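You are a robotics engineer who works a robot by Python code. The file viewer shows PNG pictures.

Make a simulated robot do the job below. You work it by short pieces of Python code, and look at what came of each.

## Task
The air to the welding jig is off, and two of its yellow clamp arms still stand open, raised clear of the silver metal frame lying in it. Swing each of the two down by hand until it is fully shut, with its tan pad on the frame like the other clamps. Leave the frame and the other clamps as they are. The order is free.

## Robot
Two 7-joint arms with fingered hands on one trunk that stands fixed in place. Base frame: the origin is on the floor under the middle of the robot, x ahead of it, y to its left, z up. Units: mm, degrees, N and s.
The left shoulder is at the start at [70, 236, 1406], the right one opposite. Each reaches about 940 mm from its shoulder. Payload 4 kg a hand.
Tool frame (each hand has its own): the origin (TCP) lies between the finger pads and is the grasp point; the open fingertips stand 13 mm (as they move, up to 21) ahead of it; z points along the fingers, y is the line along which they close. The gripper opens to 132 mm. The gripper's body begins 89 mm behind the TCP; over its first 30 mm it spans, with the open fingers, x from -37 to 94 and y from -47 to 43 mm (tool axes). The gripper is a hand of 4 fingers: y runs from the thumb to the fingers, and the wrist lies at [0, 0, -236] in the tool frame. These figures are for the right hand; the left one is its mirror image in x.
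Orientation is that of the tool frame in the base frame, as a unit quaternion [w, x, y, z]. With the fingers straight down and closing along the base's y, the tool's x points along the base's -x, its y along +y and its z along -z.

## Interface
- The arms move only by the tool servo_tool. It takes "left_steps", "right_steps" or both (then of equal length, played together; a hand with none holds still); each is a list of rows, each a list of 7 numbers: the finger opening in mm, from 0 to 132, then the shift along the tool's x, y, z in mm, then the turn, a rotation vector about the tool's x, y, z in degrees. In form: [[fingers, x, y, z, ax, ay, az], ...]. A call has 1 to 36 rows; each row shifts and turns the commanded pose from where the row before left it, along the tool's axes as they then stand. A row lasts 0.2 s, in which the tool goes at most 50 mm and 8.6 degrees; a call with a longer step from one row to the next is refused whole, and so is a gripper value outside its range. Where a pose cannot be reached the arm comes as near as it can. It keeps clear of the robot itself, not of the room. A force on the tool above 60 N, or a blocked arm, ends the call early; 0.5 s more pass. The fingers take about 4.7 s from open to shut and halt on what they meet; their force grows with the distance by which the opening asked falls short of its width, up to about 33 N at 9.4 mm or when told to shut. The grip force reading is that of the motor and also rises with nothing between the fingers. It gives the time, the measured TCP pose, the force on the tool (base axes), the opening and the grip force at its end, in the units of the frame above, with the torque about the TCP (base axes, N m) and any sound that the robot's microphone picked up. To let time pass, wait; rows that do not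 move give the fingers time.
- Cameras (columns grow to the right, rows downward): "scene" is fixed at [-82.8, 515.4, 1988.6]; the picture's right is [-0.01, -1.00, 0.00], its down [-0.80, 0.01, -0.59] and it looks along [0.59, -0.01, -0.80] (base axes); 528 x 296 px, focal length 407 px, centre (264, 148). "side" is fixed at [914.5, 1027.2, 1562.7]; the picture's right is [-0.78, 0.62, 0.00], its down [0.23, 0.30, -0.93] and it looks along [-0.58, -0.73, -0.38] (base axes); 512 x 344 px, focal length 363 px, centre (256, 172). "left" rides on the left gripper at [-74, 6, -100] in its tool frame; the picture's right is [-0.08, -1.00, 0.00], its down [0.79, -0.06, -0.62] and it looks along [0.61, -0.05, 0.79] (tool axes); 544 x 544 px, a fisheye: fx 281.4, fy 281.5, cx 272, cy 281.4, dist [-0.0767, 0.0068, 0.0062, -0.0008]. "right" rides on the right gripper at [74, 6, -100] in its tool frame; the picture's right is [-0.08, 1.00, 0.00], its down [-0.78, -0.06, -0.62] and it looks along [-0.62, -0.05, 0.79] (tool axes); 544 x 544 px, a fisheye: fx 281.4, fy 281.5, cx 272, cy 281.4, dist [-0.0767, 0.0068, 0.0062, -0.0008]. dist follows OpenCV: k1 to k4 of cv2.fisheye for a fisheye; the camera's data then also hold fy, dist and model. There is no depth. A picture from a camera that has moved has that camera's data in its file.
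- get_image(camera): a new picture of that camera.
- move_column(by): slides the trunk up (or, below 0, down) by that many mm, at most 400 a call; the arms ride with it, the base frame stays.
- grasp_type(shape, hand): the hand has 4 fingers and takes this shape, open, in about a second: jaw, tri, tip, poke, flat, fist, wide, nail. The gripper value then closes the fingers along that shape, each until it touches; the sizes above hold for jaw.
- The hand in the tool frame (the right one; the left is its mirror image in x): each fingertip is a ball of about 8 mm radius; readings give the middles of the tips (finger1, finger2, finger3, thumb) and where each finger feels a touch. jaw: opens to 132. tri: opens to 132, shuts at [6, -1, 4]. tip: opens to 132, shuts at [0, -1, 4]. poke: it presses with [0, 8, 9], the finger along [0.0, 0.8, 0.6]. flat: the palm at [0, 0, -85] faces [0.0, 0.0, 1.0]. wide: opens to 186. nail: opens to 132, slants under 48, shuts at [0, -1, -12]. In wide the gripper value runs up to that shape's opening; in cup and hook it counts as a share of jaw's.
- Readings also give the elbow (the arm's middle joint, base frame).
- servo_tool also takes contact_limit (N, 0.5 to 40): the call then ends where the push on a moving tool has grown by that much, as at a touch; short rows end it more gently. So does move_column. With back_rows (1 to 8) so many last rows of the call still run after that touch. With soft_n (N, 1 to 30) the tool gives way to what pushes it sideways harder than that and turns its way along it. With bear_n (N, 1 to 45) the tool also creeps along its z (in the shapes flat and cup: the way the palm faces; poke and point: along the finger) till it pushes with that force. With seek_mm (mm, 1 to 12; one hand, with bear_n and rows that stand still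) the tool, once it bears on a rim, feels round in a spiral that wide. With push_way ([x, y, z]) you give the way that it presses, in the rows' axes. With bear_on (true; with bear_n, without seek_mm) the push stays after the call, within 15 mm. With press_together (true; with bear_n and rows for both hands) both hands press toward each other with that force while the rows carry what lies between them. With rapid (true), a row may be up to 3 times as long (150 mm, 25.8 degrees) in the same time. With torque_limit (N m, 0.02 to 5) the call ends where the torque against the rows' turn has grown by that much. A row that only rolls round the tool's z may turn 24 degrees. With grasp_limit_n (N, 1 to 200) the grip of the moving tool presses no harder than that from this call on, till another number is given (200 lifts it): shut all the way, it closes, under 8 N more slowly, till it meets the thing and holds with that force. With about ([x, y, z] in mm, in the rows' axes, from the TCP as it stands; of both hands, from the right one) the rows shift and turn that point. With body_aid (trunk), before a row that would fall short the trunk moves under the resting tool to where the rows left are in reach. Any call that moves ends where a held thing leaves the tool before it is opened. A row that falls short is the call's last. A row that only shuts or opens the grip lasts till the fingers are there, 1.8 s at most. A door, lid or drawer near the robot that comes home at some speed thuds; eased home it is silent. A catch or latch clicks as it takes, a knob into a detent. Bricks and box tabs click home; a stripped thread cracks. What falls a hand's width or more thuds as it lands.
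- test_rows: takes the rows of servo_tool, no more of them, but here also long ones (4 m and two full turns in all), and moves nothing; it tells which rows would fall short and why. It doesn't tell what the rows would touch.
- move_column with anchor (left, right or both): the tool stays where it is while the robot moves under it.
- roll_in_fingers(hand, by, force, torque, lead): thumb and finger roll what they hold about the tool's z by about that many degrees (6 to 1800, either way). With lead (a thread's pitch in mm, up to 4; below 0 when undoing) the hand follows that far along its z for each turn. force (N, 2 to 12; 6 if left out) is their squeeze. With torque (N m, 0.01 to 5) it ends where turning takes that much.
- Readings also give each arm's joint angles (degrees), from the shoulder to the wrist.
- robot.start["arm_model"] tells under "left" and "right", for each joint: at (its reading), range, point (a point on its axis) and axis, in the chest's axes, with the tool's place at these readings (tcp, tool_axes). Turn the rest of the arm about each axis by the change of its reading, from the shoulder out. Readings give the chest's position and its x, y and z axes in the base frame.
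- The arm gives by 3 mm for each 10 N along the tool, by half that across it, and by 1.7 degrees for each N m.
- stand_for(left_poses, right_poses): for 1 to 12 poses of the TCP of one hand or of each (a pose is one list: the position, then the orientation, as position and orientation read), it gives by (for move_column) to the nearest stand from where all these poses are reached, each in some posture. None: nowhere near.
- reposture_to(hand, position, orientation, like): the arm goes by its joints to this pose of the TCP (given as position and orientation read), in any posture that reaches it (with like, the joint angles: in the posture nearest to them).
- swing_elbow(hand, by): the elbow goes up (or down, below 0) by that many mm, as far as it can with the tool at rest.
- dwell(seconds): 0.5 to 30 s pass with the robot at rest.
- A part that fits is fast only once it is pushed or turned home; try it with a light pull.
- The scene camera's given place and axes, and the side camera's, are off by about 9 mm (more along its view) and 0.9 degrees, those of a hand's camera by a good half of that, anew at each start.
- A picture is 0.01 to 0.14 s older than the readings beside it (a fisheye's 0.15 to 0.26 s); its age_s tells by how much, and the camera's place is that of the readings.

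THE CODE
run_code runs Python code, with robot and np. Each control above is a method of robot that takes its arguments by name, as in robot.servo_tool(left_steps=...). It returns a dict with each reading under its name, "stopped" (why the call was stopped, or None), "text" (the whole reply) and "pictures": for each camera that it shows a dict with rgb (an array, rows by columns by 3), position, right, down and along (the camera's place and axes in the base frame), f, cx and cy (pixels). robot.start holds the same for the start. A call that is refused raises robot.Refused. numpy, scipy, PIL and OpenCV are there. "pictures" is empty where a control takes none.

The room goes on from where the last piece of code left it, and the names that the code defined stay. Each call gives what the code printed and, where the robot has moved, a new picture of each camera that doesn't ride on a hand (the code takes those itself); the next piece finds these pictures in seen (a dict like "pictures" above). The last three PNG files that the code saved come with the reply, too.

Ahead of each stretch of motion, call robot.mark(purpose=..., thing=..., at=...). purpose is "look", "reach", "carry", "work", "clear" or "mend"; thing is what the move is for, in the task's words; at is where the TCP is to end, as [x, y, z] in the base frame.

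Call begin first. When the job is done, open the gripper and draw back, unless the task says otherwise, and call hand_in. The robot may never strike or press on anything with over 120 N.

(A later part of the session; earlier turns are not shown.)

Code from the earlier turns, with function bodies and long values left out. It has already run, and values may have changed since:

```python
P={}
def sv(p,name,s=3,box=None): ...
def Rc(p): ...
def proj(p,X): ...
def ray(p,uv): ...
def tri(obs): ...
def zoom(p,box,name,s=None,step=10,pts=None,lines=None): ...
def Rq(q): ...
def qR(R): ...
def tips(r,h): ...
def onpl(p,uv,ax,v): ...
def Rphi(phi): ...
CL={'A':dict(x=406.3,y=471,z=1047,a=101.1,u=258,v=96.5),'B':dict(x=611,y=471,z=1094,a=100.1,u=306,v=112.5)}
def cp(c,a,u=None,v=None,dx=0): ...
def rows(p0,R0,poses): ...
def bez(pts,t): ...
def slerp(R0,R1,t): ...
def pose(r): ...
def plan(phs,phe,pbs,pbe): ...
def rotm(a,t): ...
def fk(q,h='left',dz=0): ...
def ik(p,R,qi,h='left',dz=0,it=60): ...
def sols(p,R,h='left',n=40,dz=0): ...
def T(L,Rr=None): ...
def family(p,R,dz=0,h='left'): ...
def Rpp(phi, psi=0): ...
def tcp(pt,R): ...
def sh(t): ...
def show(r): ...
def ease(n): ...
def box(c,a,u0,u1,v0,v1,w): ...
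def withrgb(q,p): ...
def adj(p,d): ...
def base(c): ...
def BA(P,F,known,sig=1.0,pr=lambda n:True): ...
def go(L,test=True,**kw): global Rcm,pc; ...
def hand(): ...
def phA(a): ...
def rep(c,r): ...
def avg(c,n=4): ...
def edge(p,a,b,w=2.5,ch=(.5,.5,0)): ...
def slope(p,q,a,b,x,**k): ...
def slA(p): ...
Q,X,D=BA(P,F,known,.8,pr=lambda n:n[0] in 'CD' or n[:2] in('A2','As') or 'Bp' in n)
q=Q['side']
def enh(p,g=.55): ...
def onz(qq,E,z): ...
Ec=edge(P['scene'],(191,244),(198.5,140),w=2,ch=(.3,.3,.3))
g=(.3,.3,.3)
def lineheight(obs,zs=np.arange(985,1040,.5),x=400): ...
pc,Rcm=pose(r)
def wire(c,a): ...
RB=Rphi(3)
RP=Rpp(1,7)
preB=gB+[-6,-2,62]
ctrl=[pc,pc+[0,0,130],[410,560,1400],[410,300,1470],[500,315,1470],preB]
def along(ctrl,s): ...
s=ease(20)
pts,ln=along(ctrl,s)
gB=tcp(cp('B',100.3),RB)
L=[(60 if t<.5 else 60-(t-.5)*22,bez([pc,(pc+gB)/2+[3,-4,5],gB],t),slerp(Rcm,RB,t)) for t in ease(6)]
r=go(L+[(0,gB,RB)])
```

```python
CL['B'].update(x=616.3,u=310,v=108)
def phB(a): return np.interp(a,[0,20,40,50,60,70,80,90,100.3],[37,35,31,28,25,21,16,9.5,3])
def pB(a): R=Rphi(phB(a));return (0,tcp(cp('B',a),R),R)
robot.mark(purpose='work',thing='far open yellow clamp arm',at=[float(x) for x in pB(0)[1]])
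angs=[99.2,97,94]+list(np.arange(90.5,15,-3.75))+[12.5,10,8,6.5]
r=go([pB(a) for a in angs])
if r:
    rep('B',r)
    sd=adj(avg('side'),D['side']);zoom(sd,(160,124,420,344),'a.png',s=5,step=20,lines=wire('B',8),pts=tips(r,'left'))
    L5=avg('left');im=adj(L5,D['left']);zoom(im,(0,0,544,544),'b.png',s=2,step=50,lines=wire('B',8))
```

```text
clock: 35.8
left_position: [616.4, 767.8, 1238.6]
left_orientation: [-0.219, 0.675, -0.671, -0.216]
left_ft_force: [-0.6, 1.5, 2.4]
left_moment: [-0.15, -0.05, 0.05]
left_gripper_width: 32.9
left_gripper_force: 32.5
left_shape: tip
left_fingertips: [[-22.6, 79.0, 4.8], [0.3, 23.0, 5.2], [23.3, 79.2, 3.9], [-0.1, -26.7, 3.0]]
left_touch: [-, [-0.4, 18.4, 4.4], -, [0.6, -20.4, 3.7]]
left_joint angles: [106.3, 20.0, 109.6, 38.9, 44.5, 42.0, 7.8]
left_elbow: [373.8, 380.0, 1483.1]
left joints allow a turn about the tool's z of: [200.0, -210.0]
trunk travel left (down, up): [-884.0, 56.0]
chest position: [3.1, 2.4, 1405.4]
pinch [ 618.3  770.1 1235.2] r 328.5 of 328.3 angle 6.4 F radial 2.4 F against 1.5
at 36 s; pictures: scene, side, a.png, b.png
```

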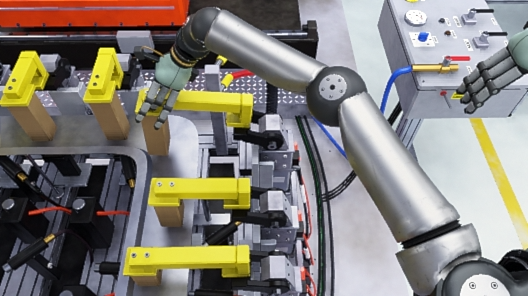

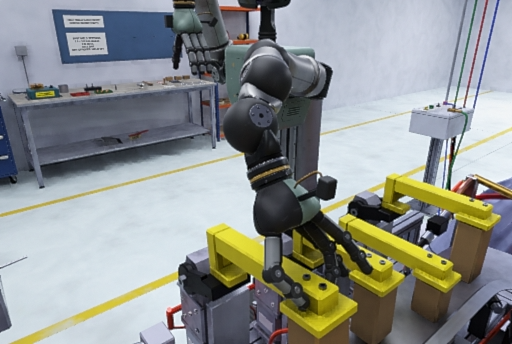

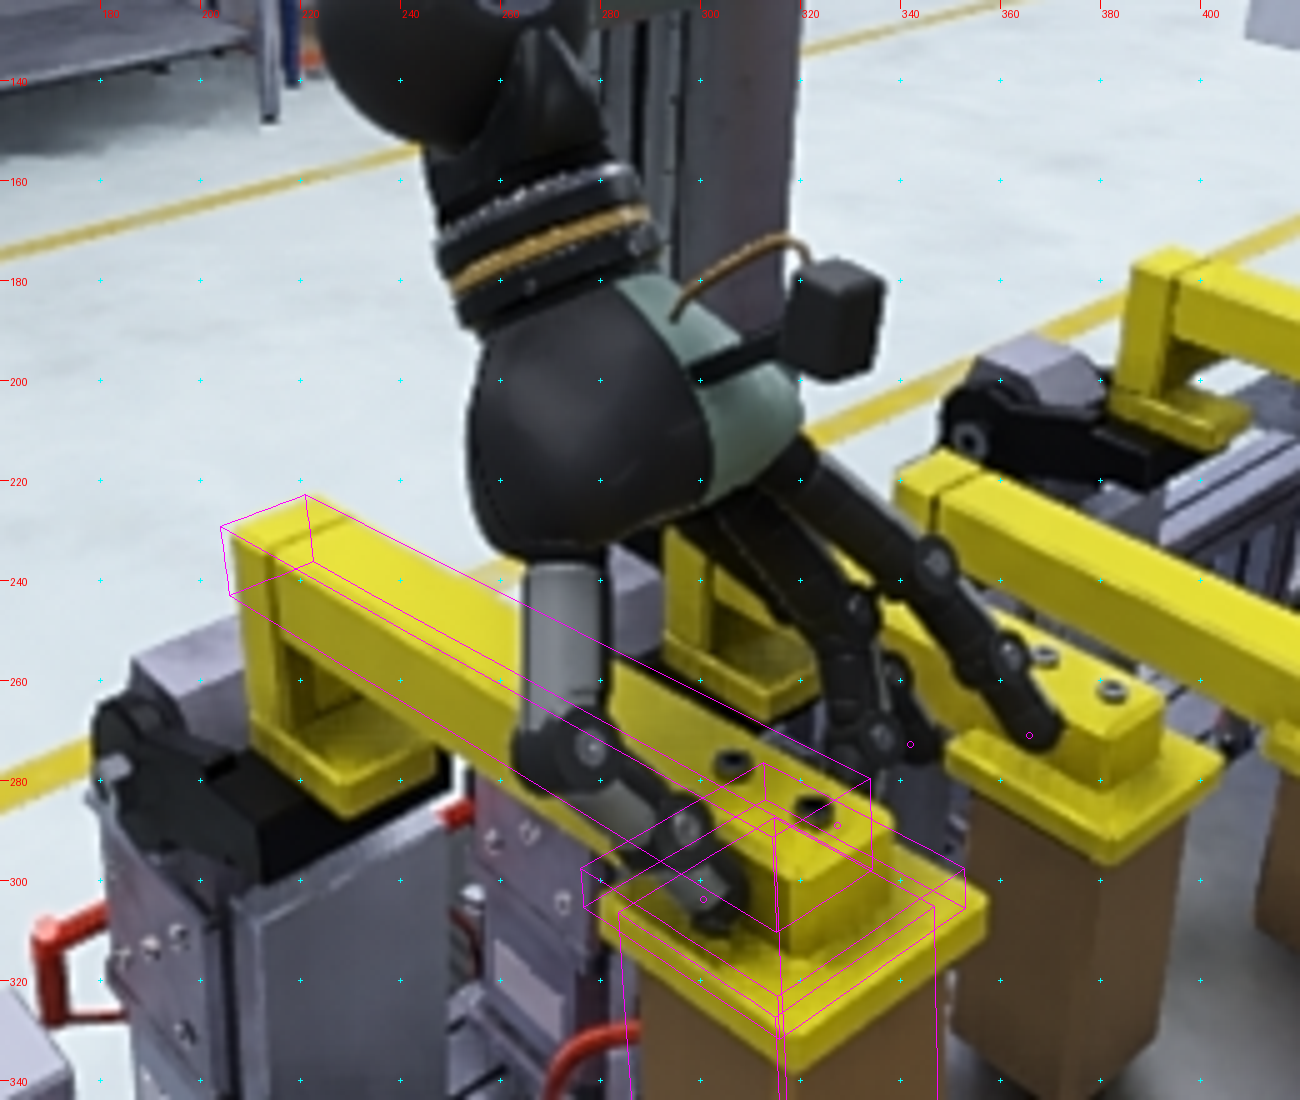

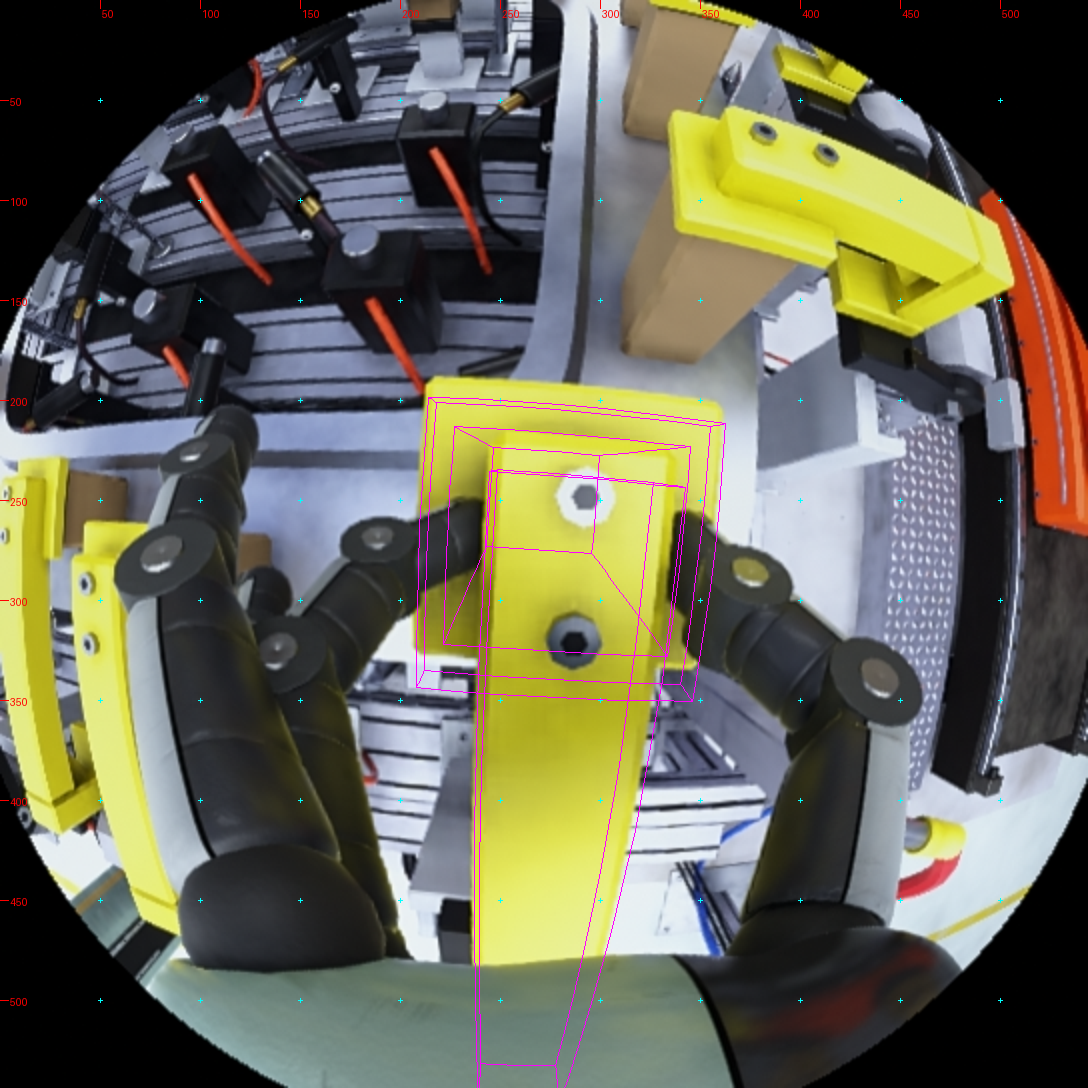

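```python
r=go([pB(a) for a in[5.7,4.9,4.1,3.3,2.6,2,1.4,.8,.2,-.4,-1,-1.6,-2.2,-2.8,-3.4,-4]],contact_limit=30)
if r:
    rep('B',r);rB=r
    sd7=avg('side');sc7=avg('scene');L7=avg('left')
    zoom(adj(sd7,D['side']),(190,200,410,344),'a.png',s=6,lines=wire('B',0))
    zoom(adj(sc7,D['scene']),(80,70,300,240),'b.png',s=6,lines=wire('B',0))
```

```text
clock: 38.8
left_position: [617.5, 777.6, 1217.5]
left_orientation: [-0.229, 0.671, -0.669, -0.224]
left_ft_force: [-4.5, -6.9, 4.9]
left_moment: [-0.12, 0.15, 0.08]
left_gripper_width: 34.5
left_gripper_force: 33.2
left_shape: tip
left_fingertips: [[-22.6, 79.0, 4.8], [-0.7, 24.0, 4.0], [23.3, 79.2, 3.9], [-0.3, -23.5, 1.3]]
left_touch: [-, [0.6, 19.7, 5.5], -, [0.4, -18.6, 3.3]]
left_joint angles: [103.2, 21.9, 110.7, 35.9, 42.2, 41.3, 8.2]
left_elbow: [373.7, 391.8, 1466.6]
left joints allow a turn about the tool's z of: [200.0, -210.0]
trunk travel left (down, up): [-885.0, 55.0]
chest position: [2.1, -0.7, 1404.2]
stopped in row 13 (left hand): the force on the tool changed by as much as was asked; the commanded pose now lies on the row's line, as far along as the tool got
pinch [ 617.3  779.6 1215.7] r 329.3 of 328.3 angle 2.7 F radial -4.6 F against 7.1
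at 39 s; pictures: scene, side, a.png, b.png
```

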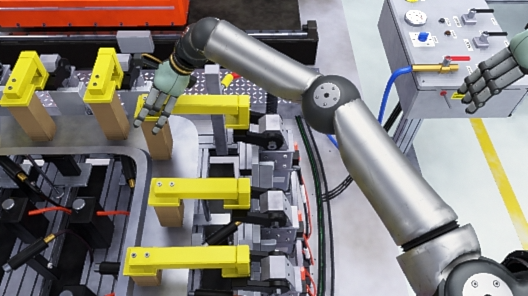

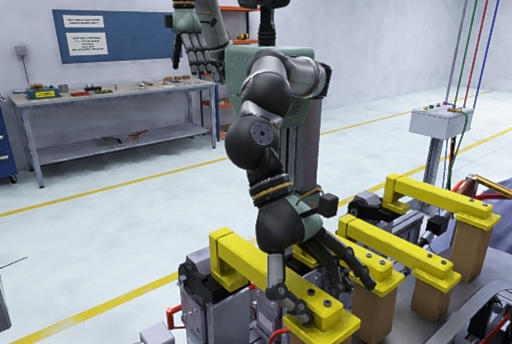

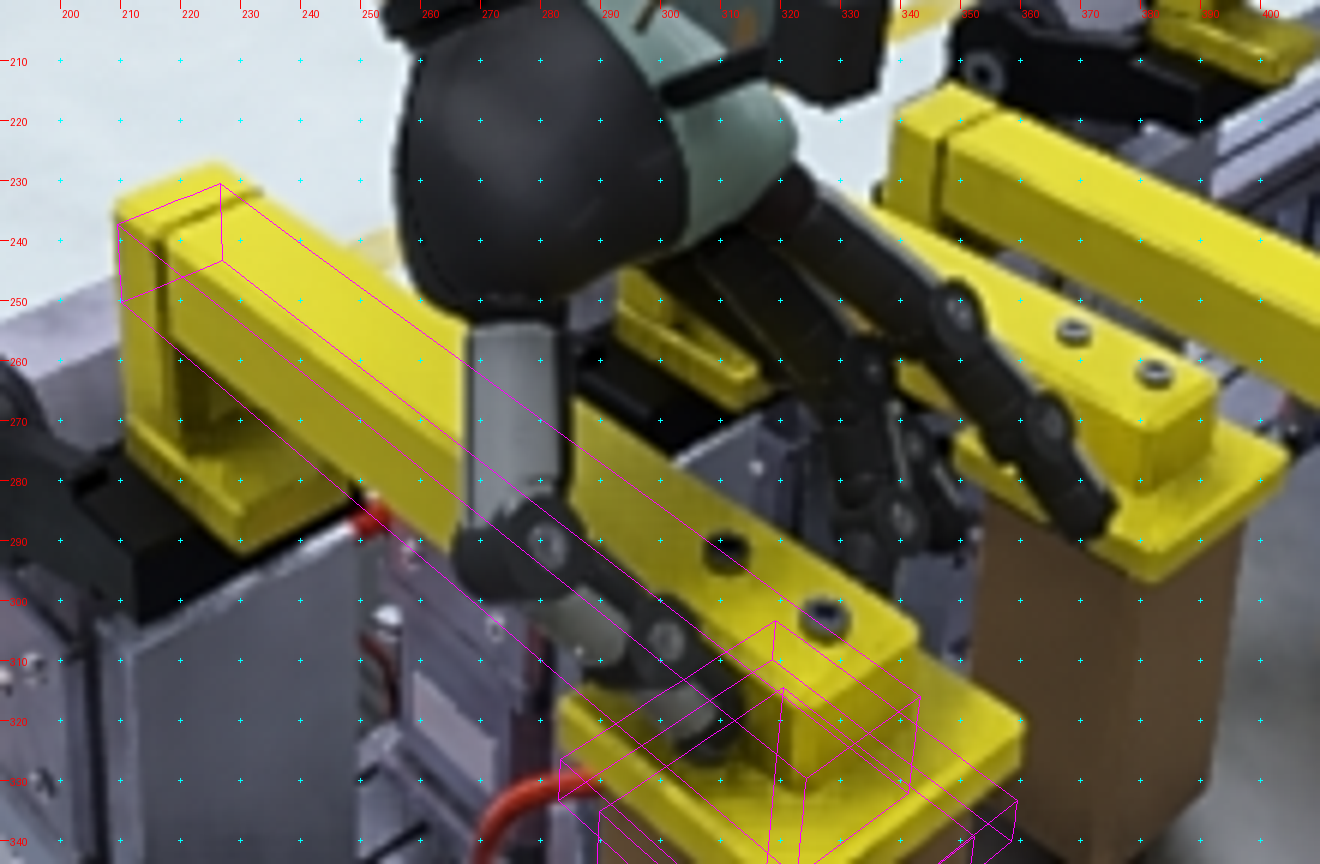

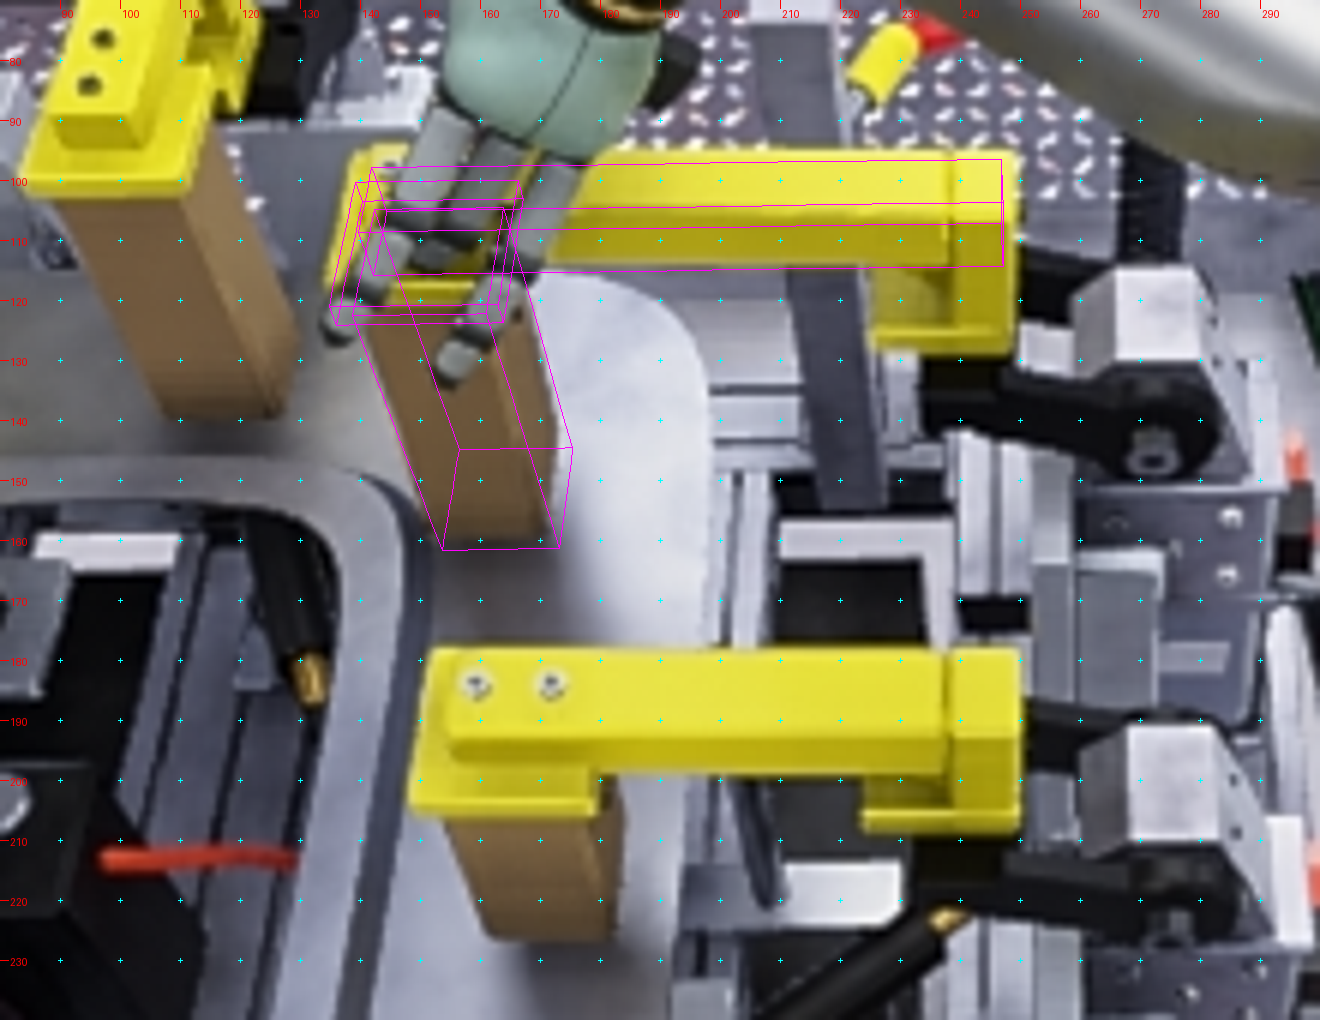

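```python
def slB(p):
    E=np.r_[edge(p,(236,234),(254,245.5),w=2.5,ch=(0,0,1)),edge(p,(290,268.5),(340,302),w=2.5)]
    W=np.array([q['position']+ray(q,u)*(598-q['position'][0])/ray(q,u)[0] for u in E]);c=np.polyfit(W[:,1],W[:,2],1)
    return round(float(np.degrees(np.arctan(c[0]))),2),np.std(W[:,2]-np.polyval(c,W[:,1])).round(2),slope(p,q,(221,258),(263,291.5),634),slope(p,q,(220,243),(264,275),634)
print(slB(sd7))
q7=adj(L7,D['left'])
print('rear',tri([(q,(209,235)),(Q['scene'],(249,95))]),tri([(q,(226,226.5)),(Q['scene'],(249.5,107))]))
print('screw',onpl(q,(327.5,301.7),0,616),onpl(q,(311,291),0,616),tri([(q,(327.5,301.7)),(Q['scene'],(145,97.5))]))
print('plate',tri([(q,(361,320)),(Q['scene'],(134,117))]))
print('pad foot',onpl(Q['scene'],(152,160),0,585),onpl(Q['scene'],(170,160),0,585),'A',onpl(Q['scene'],(161.5,226.5),0,375.5),onpl(Q['scene'],(182,226.5),0,375.5),'C',onpl(Q['scene'],(137,286),0,229))
for a in(2,3):
    print(a,cp('B',a,339,-93).round(1),cp('B',a,345,95).round(1),cp('B',a,311,108).round(1))
zoom(L7,(0,170,272,340),'a.png',s=5)
```

```text
(2.64, np.float64(0.92), (1.94, 1191.8, 0.73), (2.33, 1222.0, 0.11))
rear (array([ 634.3,  534.7, 1218.7]), [array([-0.8, -0.5]), array([-0.4,  0.5])]) (array([ 595. ,  532.3, 1219.3]), [array([0., 0.]), array([ 0., -0.])])
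screw [ 616.   789.6 1238.7] [ 616.   761.6 1236.7] (array([ 614.7,  787.9, 1237. ]), [array([-0.4, -0.2]), array([-0.2,  0.1])])
plate (array([ 578.5,  816.2, 1206.9]), [array([-0.3, -0.1]), array([-0.1,  0.1])])
pad foot [ 585.   815.5 1010.7] [ 585.   764.6 1009.3] A [ 375.5  761.1 1016.5] [ 375.5  709.6 1014.2] C [ 229.   801.6 1008.4]
2 [ 616.3  816.  1011.9] [ 616.3  815.5 1200. ] [ 616.3  781.  1211.8]
3 [ 616.3  817.4 1017.9] [ 616.3  813.6 1205.9] [ 616.3  778.9 1217.1]
at 39 s; pictures: a.png
```

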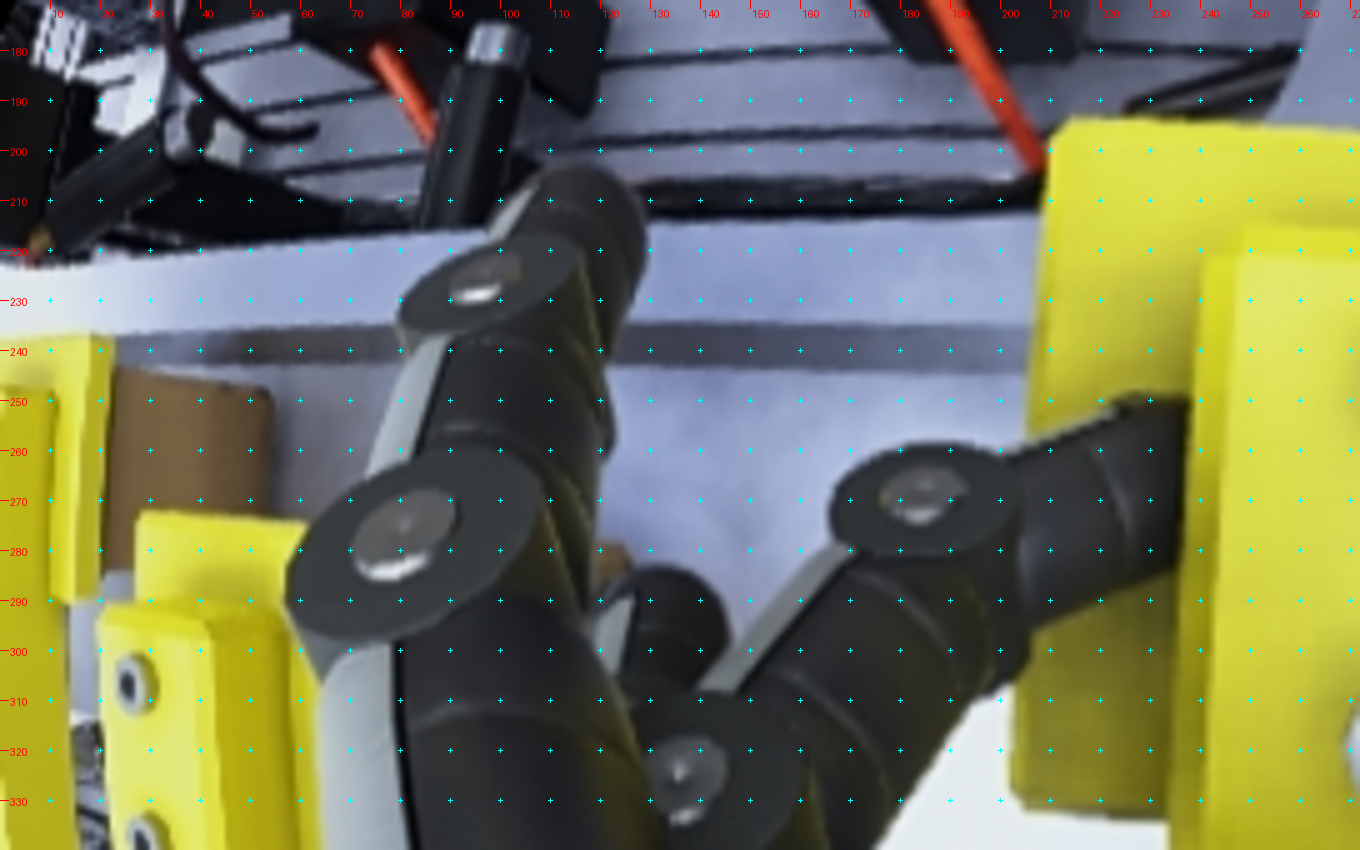

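```python
robot.mark(purpose='work',thing='far open yellow clamp arm',at=[617.,779.,1213.])
r=robot.servo_tool(left_steps=[[0,0,0,0,0,0,0]]*7,bear_n=45,bear_on=True,push_way=[0.3,0,0.954]);show(r);rep('B',r)
sd8=avg('side');print(slB(sd8))
for p in(sd7,sd8): print(edge(p,(287,326),(308,342),w=2.5).mean(0).round(2),edge(p,(290,268.5),(318,287),w=2.5).mean(0).round(2))
zoom(sd8,(190,200,410,344),'a.png',s=6)
```

```text
clock: 40.3
left_position: [616.4, 777.9, 1217.0]
left_orientation: [-0.238, 0.669, -0.666, -0.227]
left_ft_force: [-5.2, -10.8, 41.6]
left_mean force: [-5.25, -9.67, 29.13]
left_still pressing with: 45
left_moment: [-0.12, 0.25, -0.03]
left_gripper_width: 36.5
left_gripper_force: 32.9
left_shape: tip
left_fingertips: [[-22.6, 79.0, 4.8], [-0.9, 25.2, 2.5], [23.3, 79.2, 3.9], [-0.3, -23.5, 1.3]]
left_touch: [-, [1.9, 22.1, 6.6], -, [1.1, -21.0, 4.4]]
left_joint angles: [101.7, 23.8, 112.3, 32.3, 40.5, 42.4, 8.2]
left_elbow: [370.9, 403.0, 1456.5]
left joints allow a turn about the tool's z of: [190.0, -210.0]
trunk travel left (down, up): [-885.0, 55.0]
chest position: [-3.2, -8.4, 1405.8]
pinch [ 615.6  779.6 1215.9] r 329.3 of 328.3 angle 2.7 F radial 5.5 F against 42.6
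(2.63, np.float64(0.93), (1.9, 1191.7, 0.78), (2.38, 1222.0, 0.11))
[296.4  335.45] [303.92 277.88]
[296.42 335.42] [303.91 277.89]
at 40 s; pictures: scene, side, a.png
```

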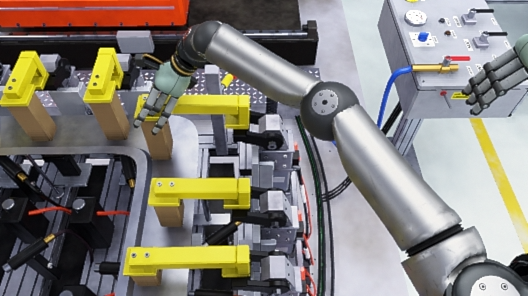

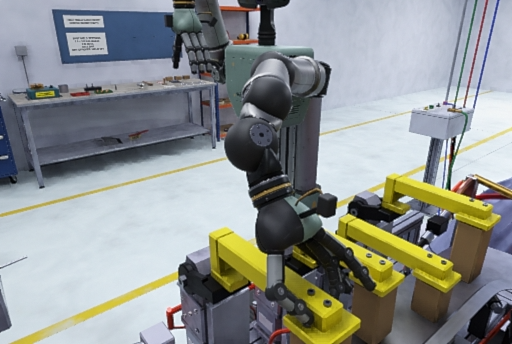

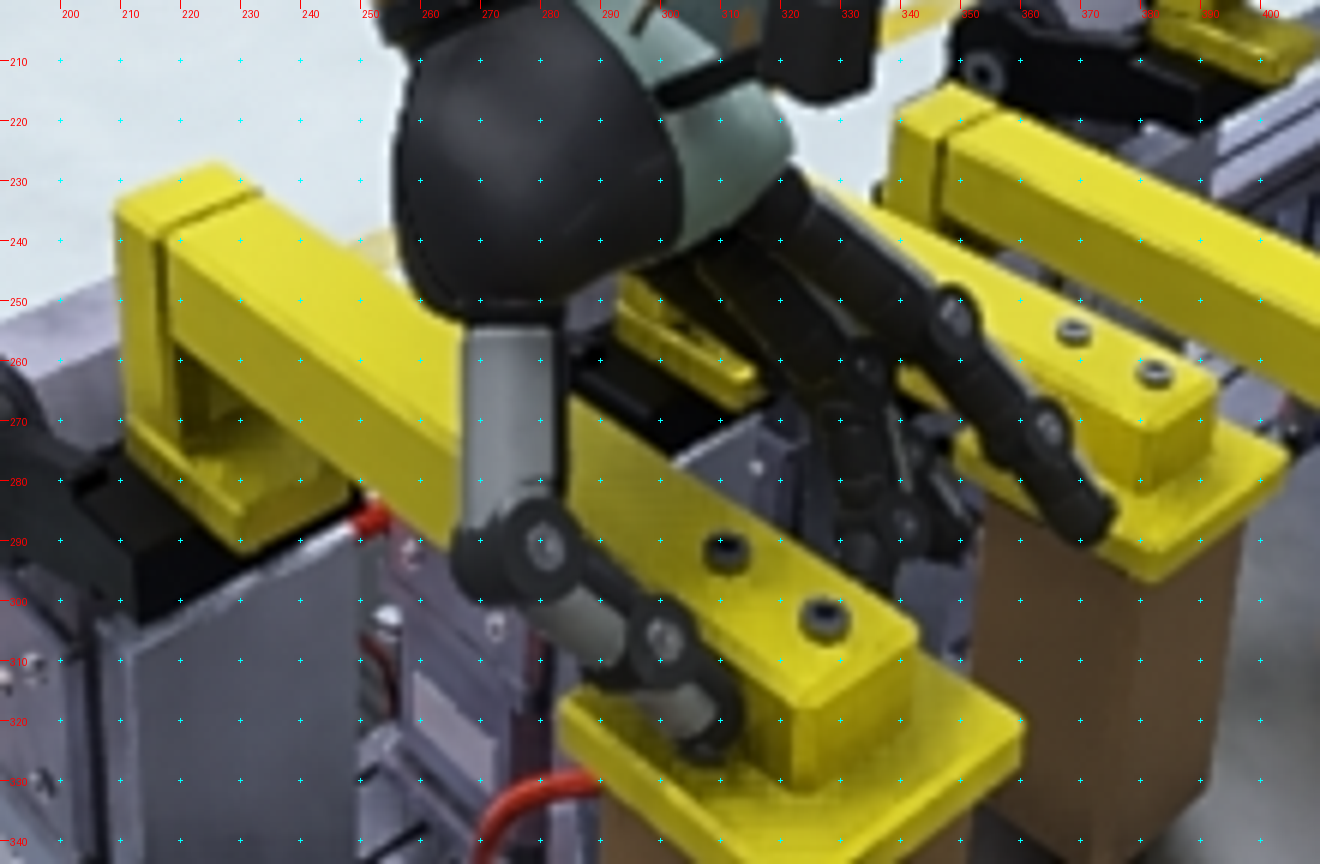

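```python
end=np.array([560.,660.,1370.])
robot.mark(purpose='clear',thing='far yellow clamp arm',at=[float(x) for x in end])
r=robot.servo_tool(left_steps=[[0,0,0,0,0,0,0]]*2+[[46,0,0,0,0,0,0]],bear_n=3,push_way=[0.3,0,0.954]);show(r)
pc,Rcm=pose(r)
s=ease(10);pts,ln=along([pc,pc+[0,-25,80],end],s)
if r['left_gripper_force']<5:
    r=go([(46+86*(i+1)/10,p,slerp(Rcm,Rphi(28),t)) for i,(t,p) in enumerate(zip(s,pts))])
    sd9=avg('side');sc9=avg('scene');L9=avg('left')
    for p in(sd8,sd9): print(edge(p,(287,326),(308,342),w=2.5).mean(0).round(2),edge(p,(385,295),(395,287),w=2.5).mean(0).round(2))
    print('B',slope(sd9,q,(220,243),(320,315.5),634),'A',slope(sd9,q,(305,230.7),(376,267),424),'C',slope(sd9,q,(350,225),(438,268.5),274))
    print('frame',Ec.mean(0),edge(sc9,(191,244),(193.3,212),w=2,ch=g).mean(0),edge(P['scene'],(191,244),(193.3,212),w=2,ch=g).mean(0))
    zoom(sd9,(170,140,512,344),'a.png',s=4,step=50);zoom(sc9,(0,30,330,296),'b.png',s=4,step=50);zoom(L9,(0,0,544,544),'c.png',s=2,step=100)
```

```text
clock: 42.2
left_position: [618.4, 781.2, 1217.3]
left_orientation: [-0.23, 0.671, -0.668, -0.223]
left_ft_force: [0.1, 1.2, 1.6]
left_mean force: [-2.58, -4.74, 11.85]
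left_moment: [0.02, 0.07, -0.01]
left_gripper_width: 45.5
left_gripper_force: 0.0
left_shape: tip
left_fingertips: [[-22.6, 79.0, 4.8], [0.3, 29.6, 3.7], [23.3, 79.2, 3.9], [-0.1, -29.1, 2.1]]
left_touch: [-, [3.8, 27.0, 10.8], -, -]
left_joint angles: [103.3, 21.3, 109.8, 36.9, 42.3, 40.3, 8.3]
left_elbow: [377.8, 387.7, 1468.2]
left joints allow a turn about the tool's z of: [200.0, -210.0]
trunk travel left (down, up): [-885.0, 55.0]
chest position: [3.9, 2.2, 1404.7]
clock: 44.7
left_position: [555.8, 659.2, 1371.2]
left_orientation: [0.175, -0.686, 0.686, 0.171]
left_ft_force: [-0.2, 0.1, -0.7]
left_moment: [0.0, 0.03, 0.01]
left_gripper_width: 92.2
left_gripper_force: 0.1
left_shape: tip
left_fingertips: [[-23.2, 101.1, -10.0], [-0.2, 58.5, 5.6], [23.0, 101.1, -9.9], [0.0, -58.4, 3.5]]
left_joint angles: [123.6, 2.1, 99.4, 65.3, 61.1, 42.3, 5.1]
left_elbow: [360.3, 279.5, 1589.1]
left joints allow a turn about the tool's z of: [190.0, -220.0]
trunk travel left (down, up): [-884.0, 56.0]
chest position: [4.7, 1.8, 1404.6]
[296.42 335.42] [389.92 290.91]
[296.75 334.98] [390.04 291.05]
B (2.25, 1222.0, 0.11) A (2.23, 1162.4, 0.15) C (0.32, 1123.9, 0.22)
frame [195.4437631  192.05003099] [192.6196743  228.03375784] [192.44490018 228.02119595]
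at 45 s; pictures: scene, side, a.png, b.png, c.png
```

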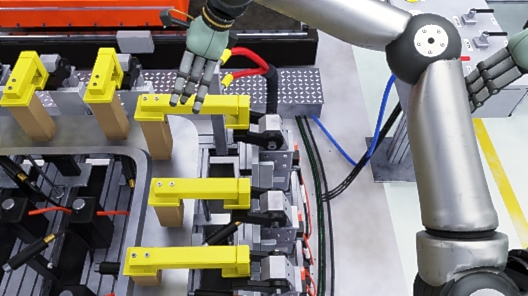

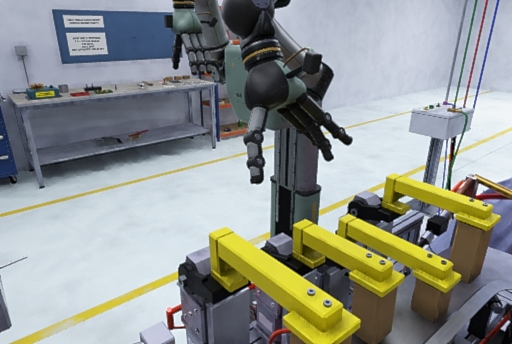

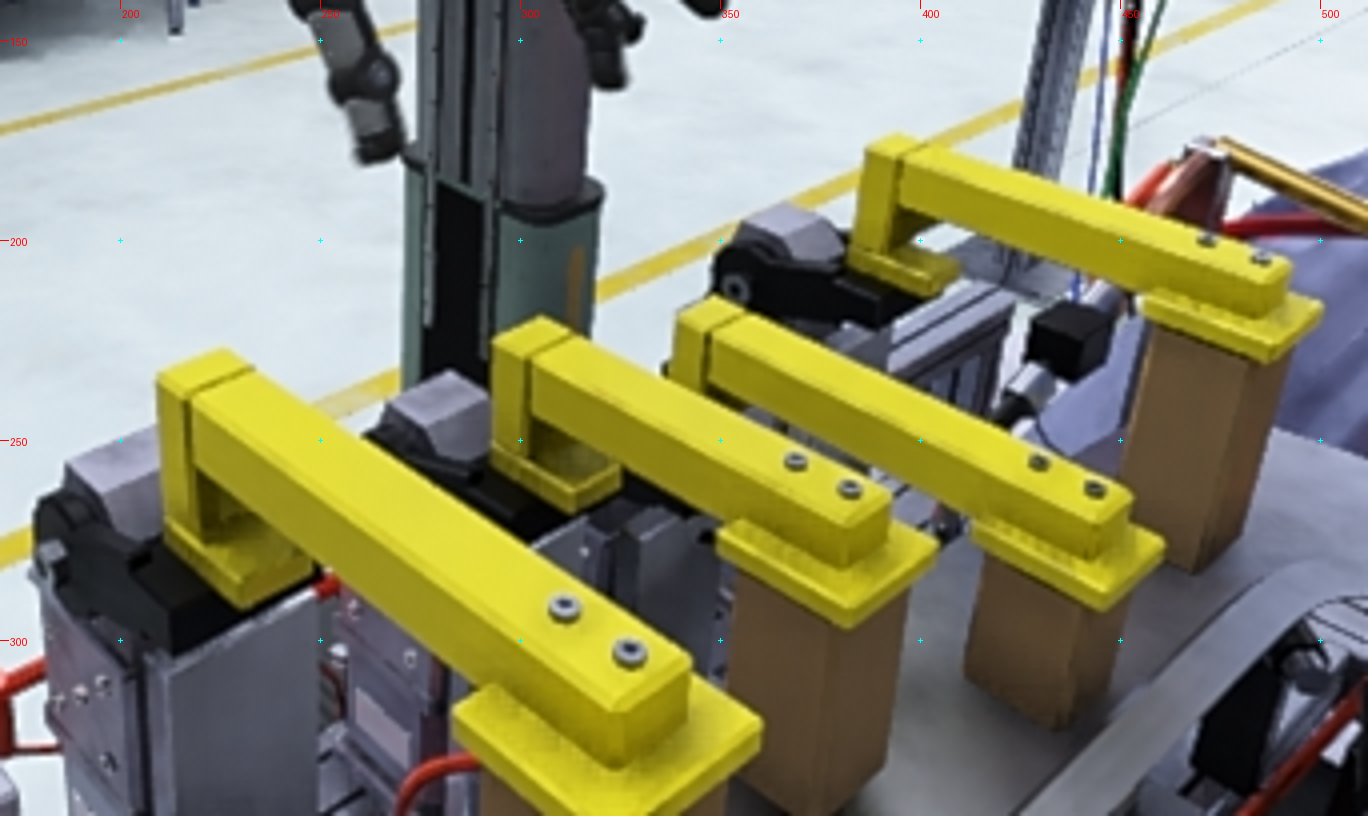

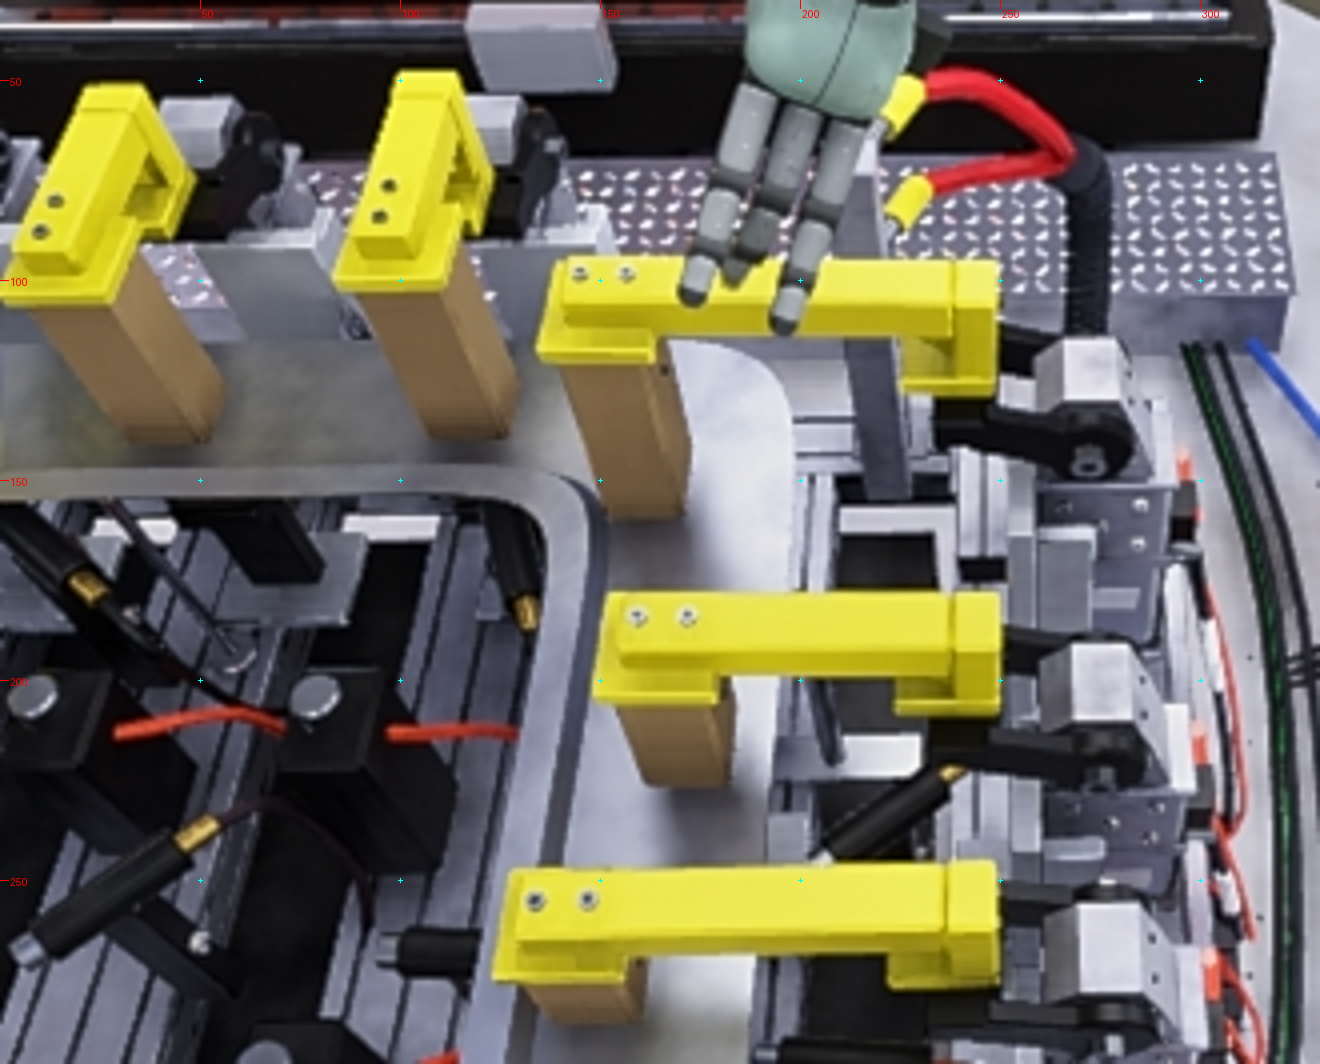

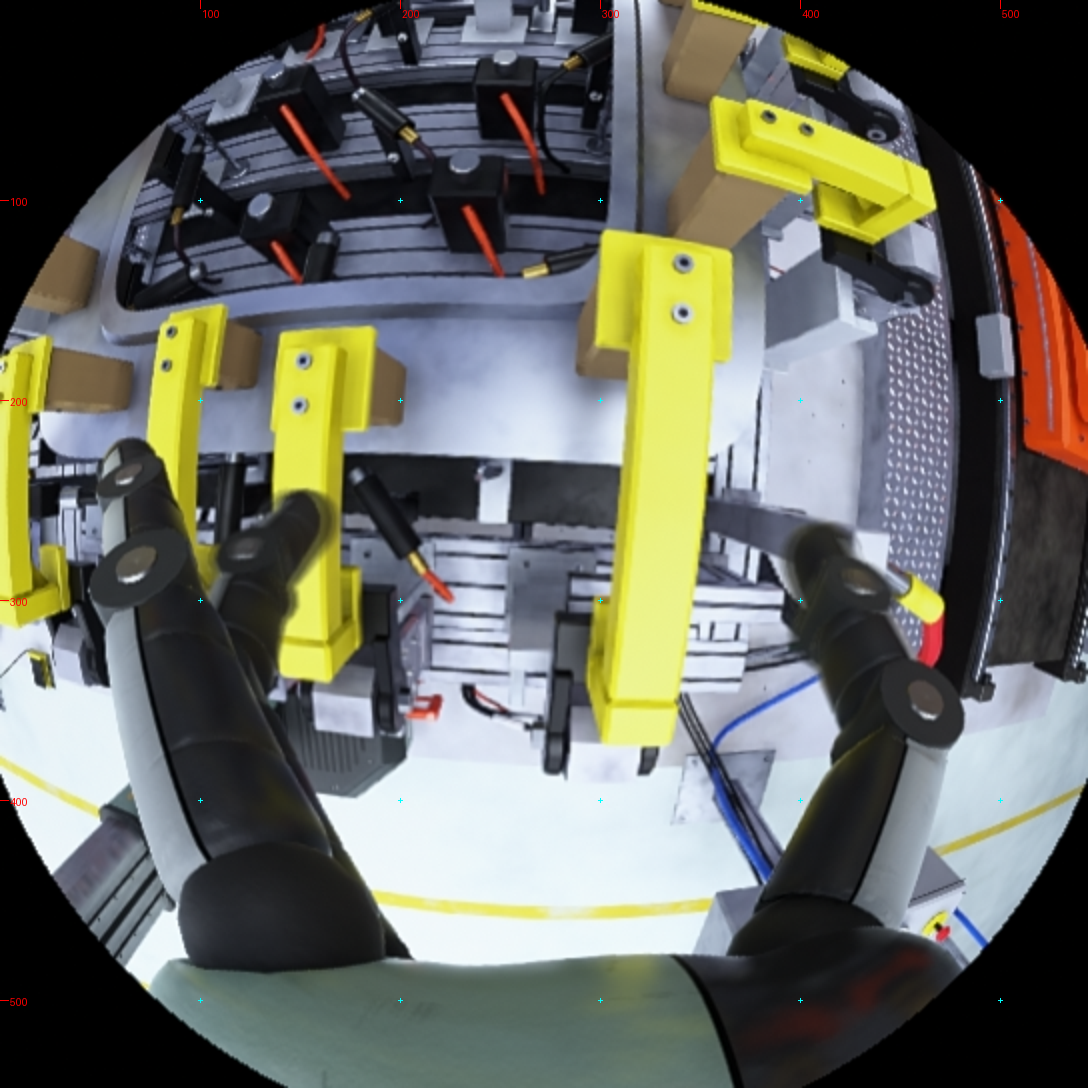

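Request:
hand_in()

```text
Handed in.
```

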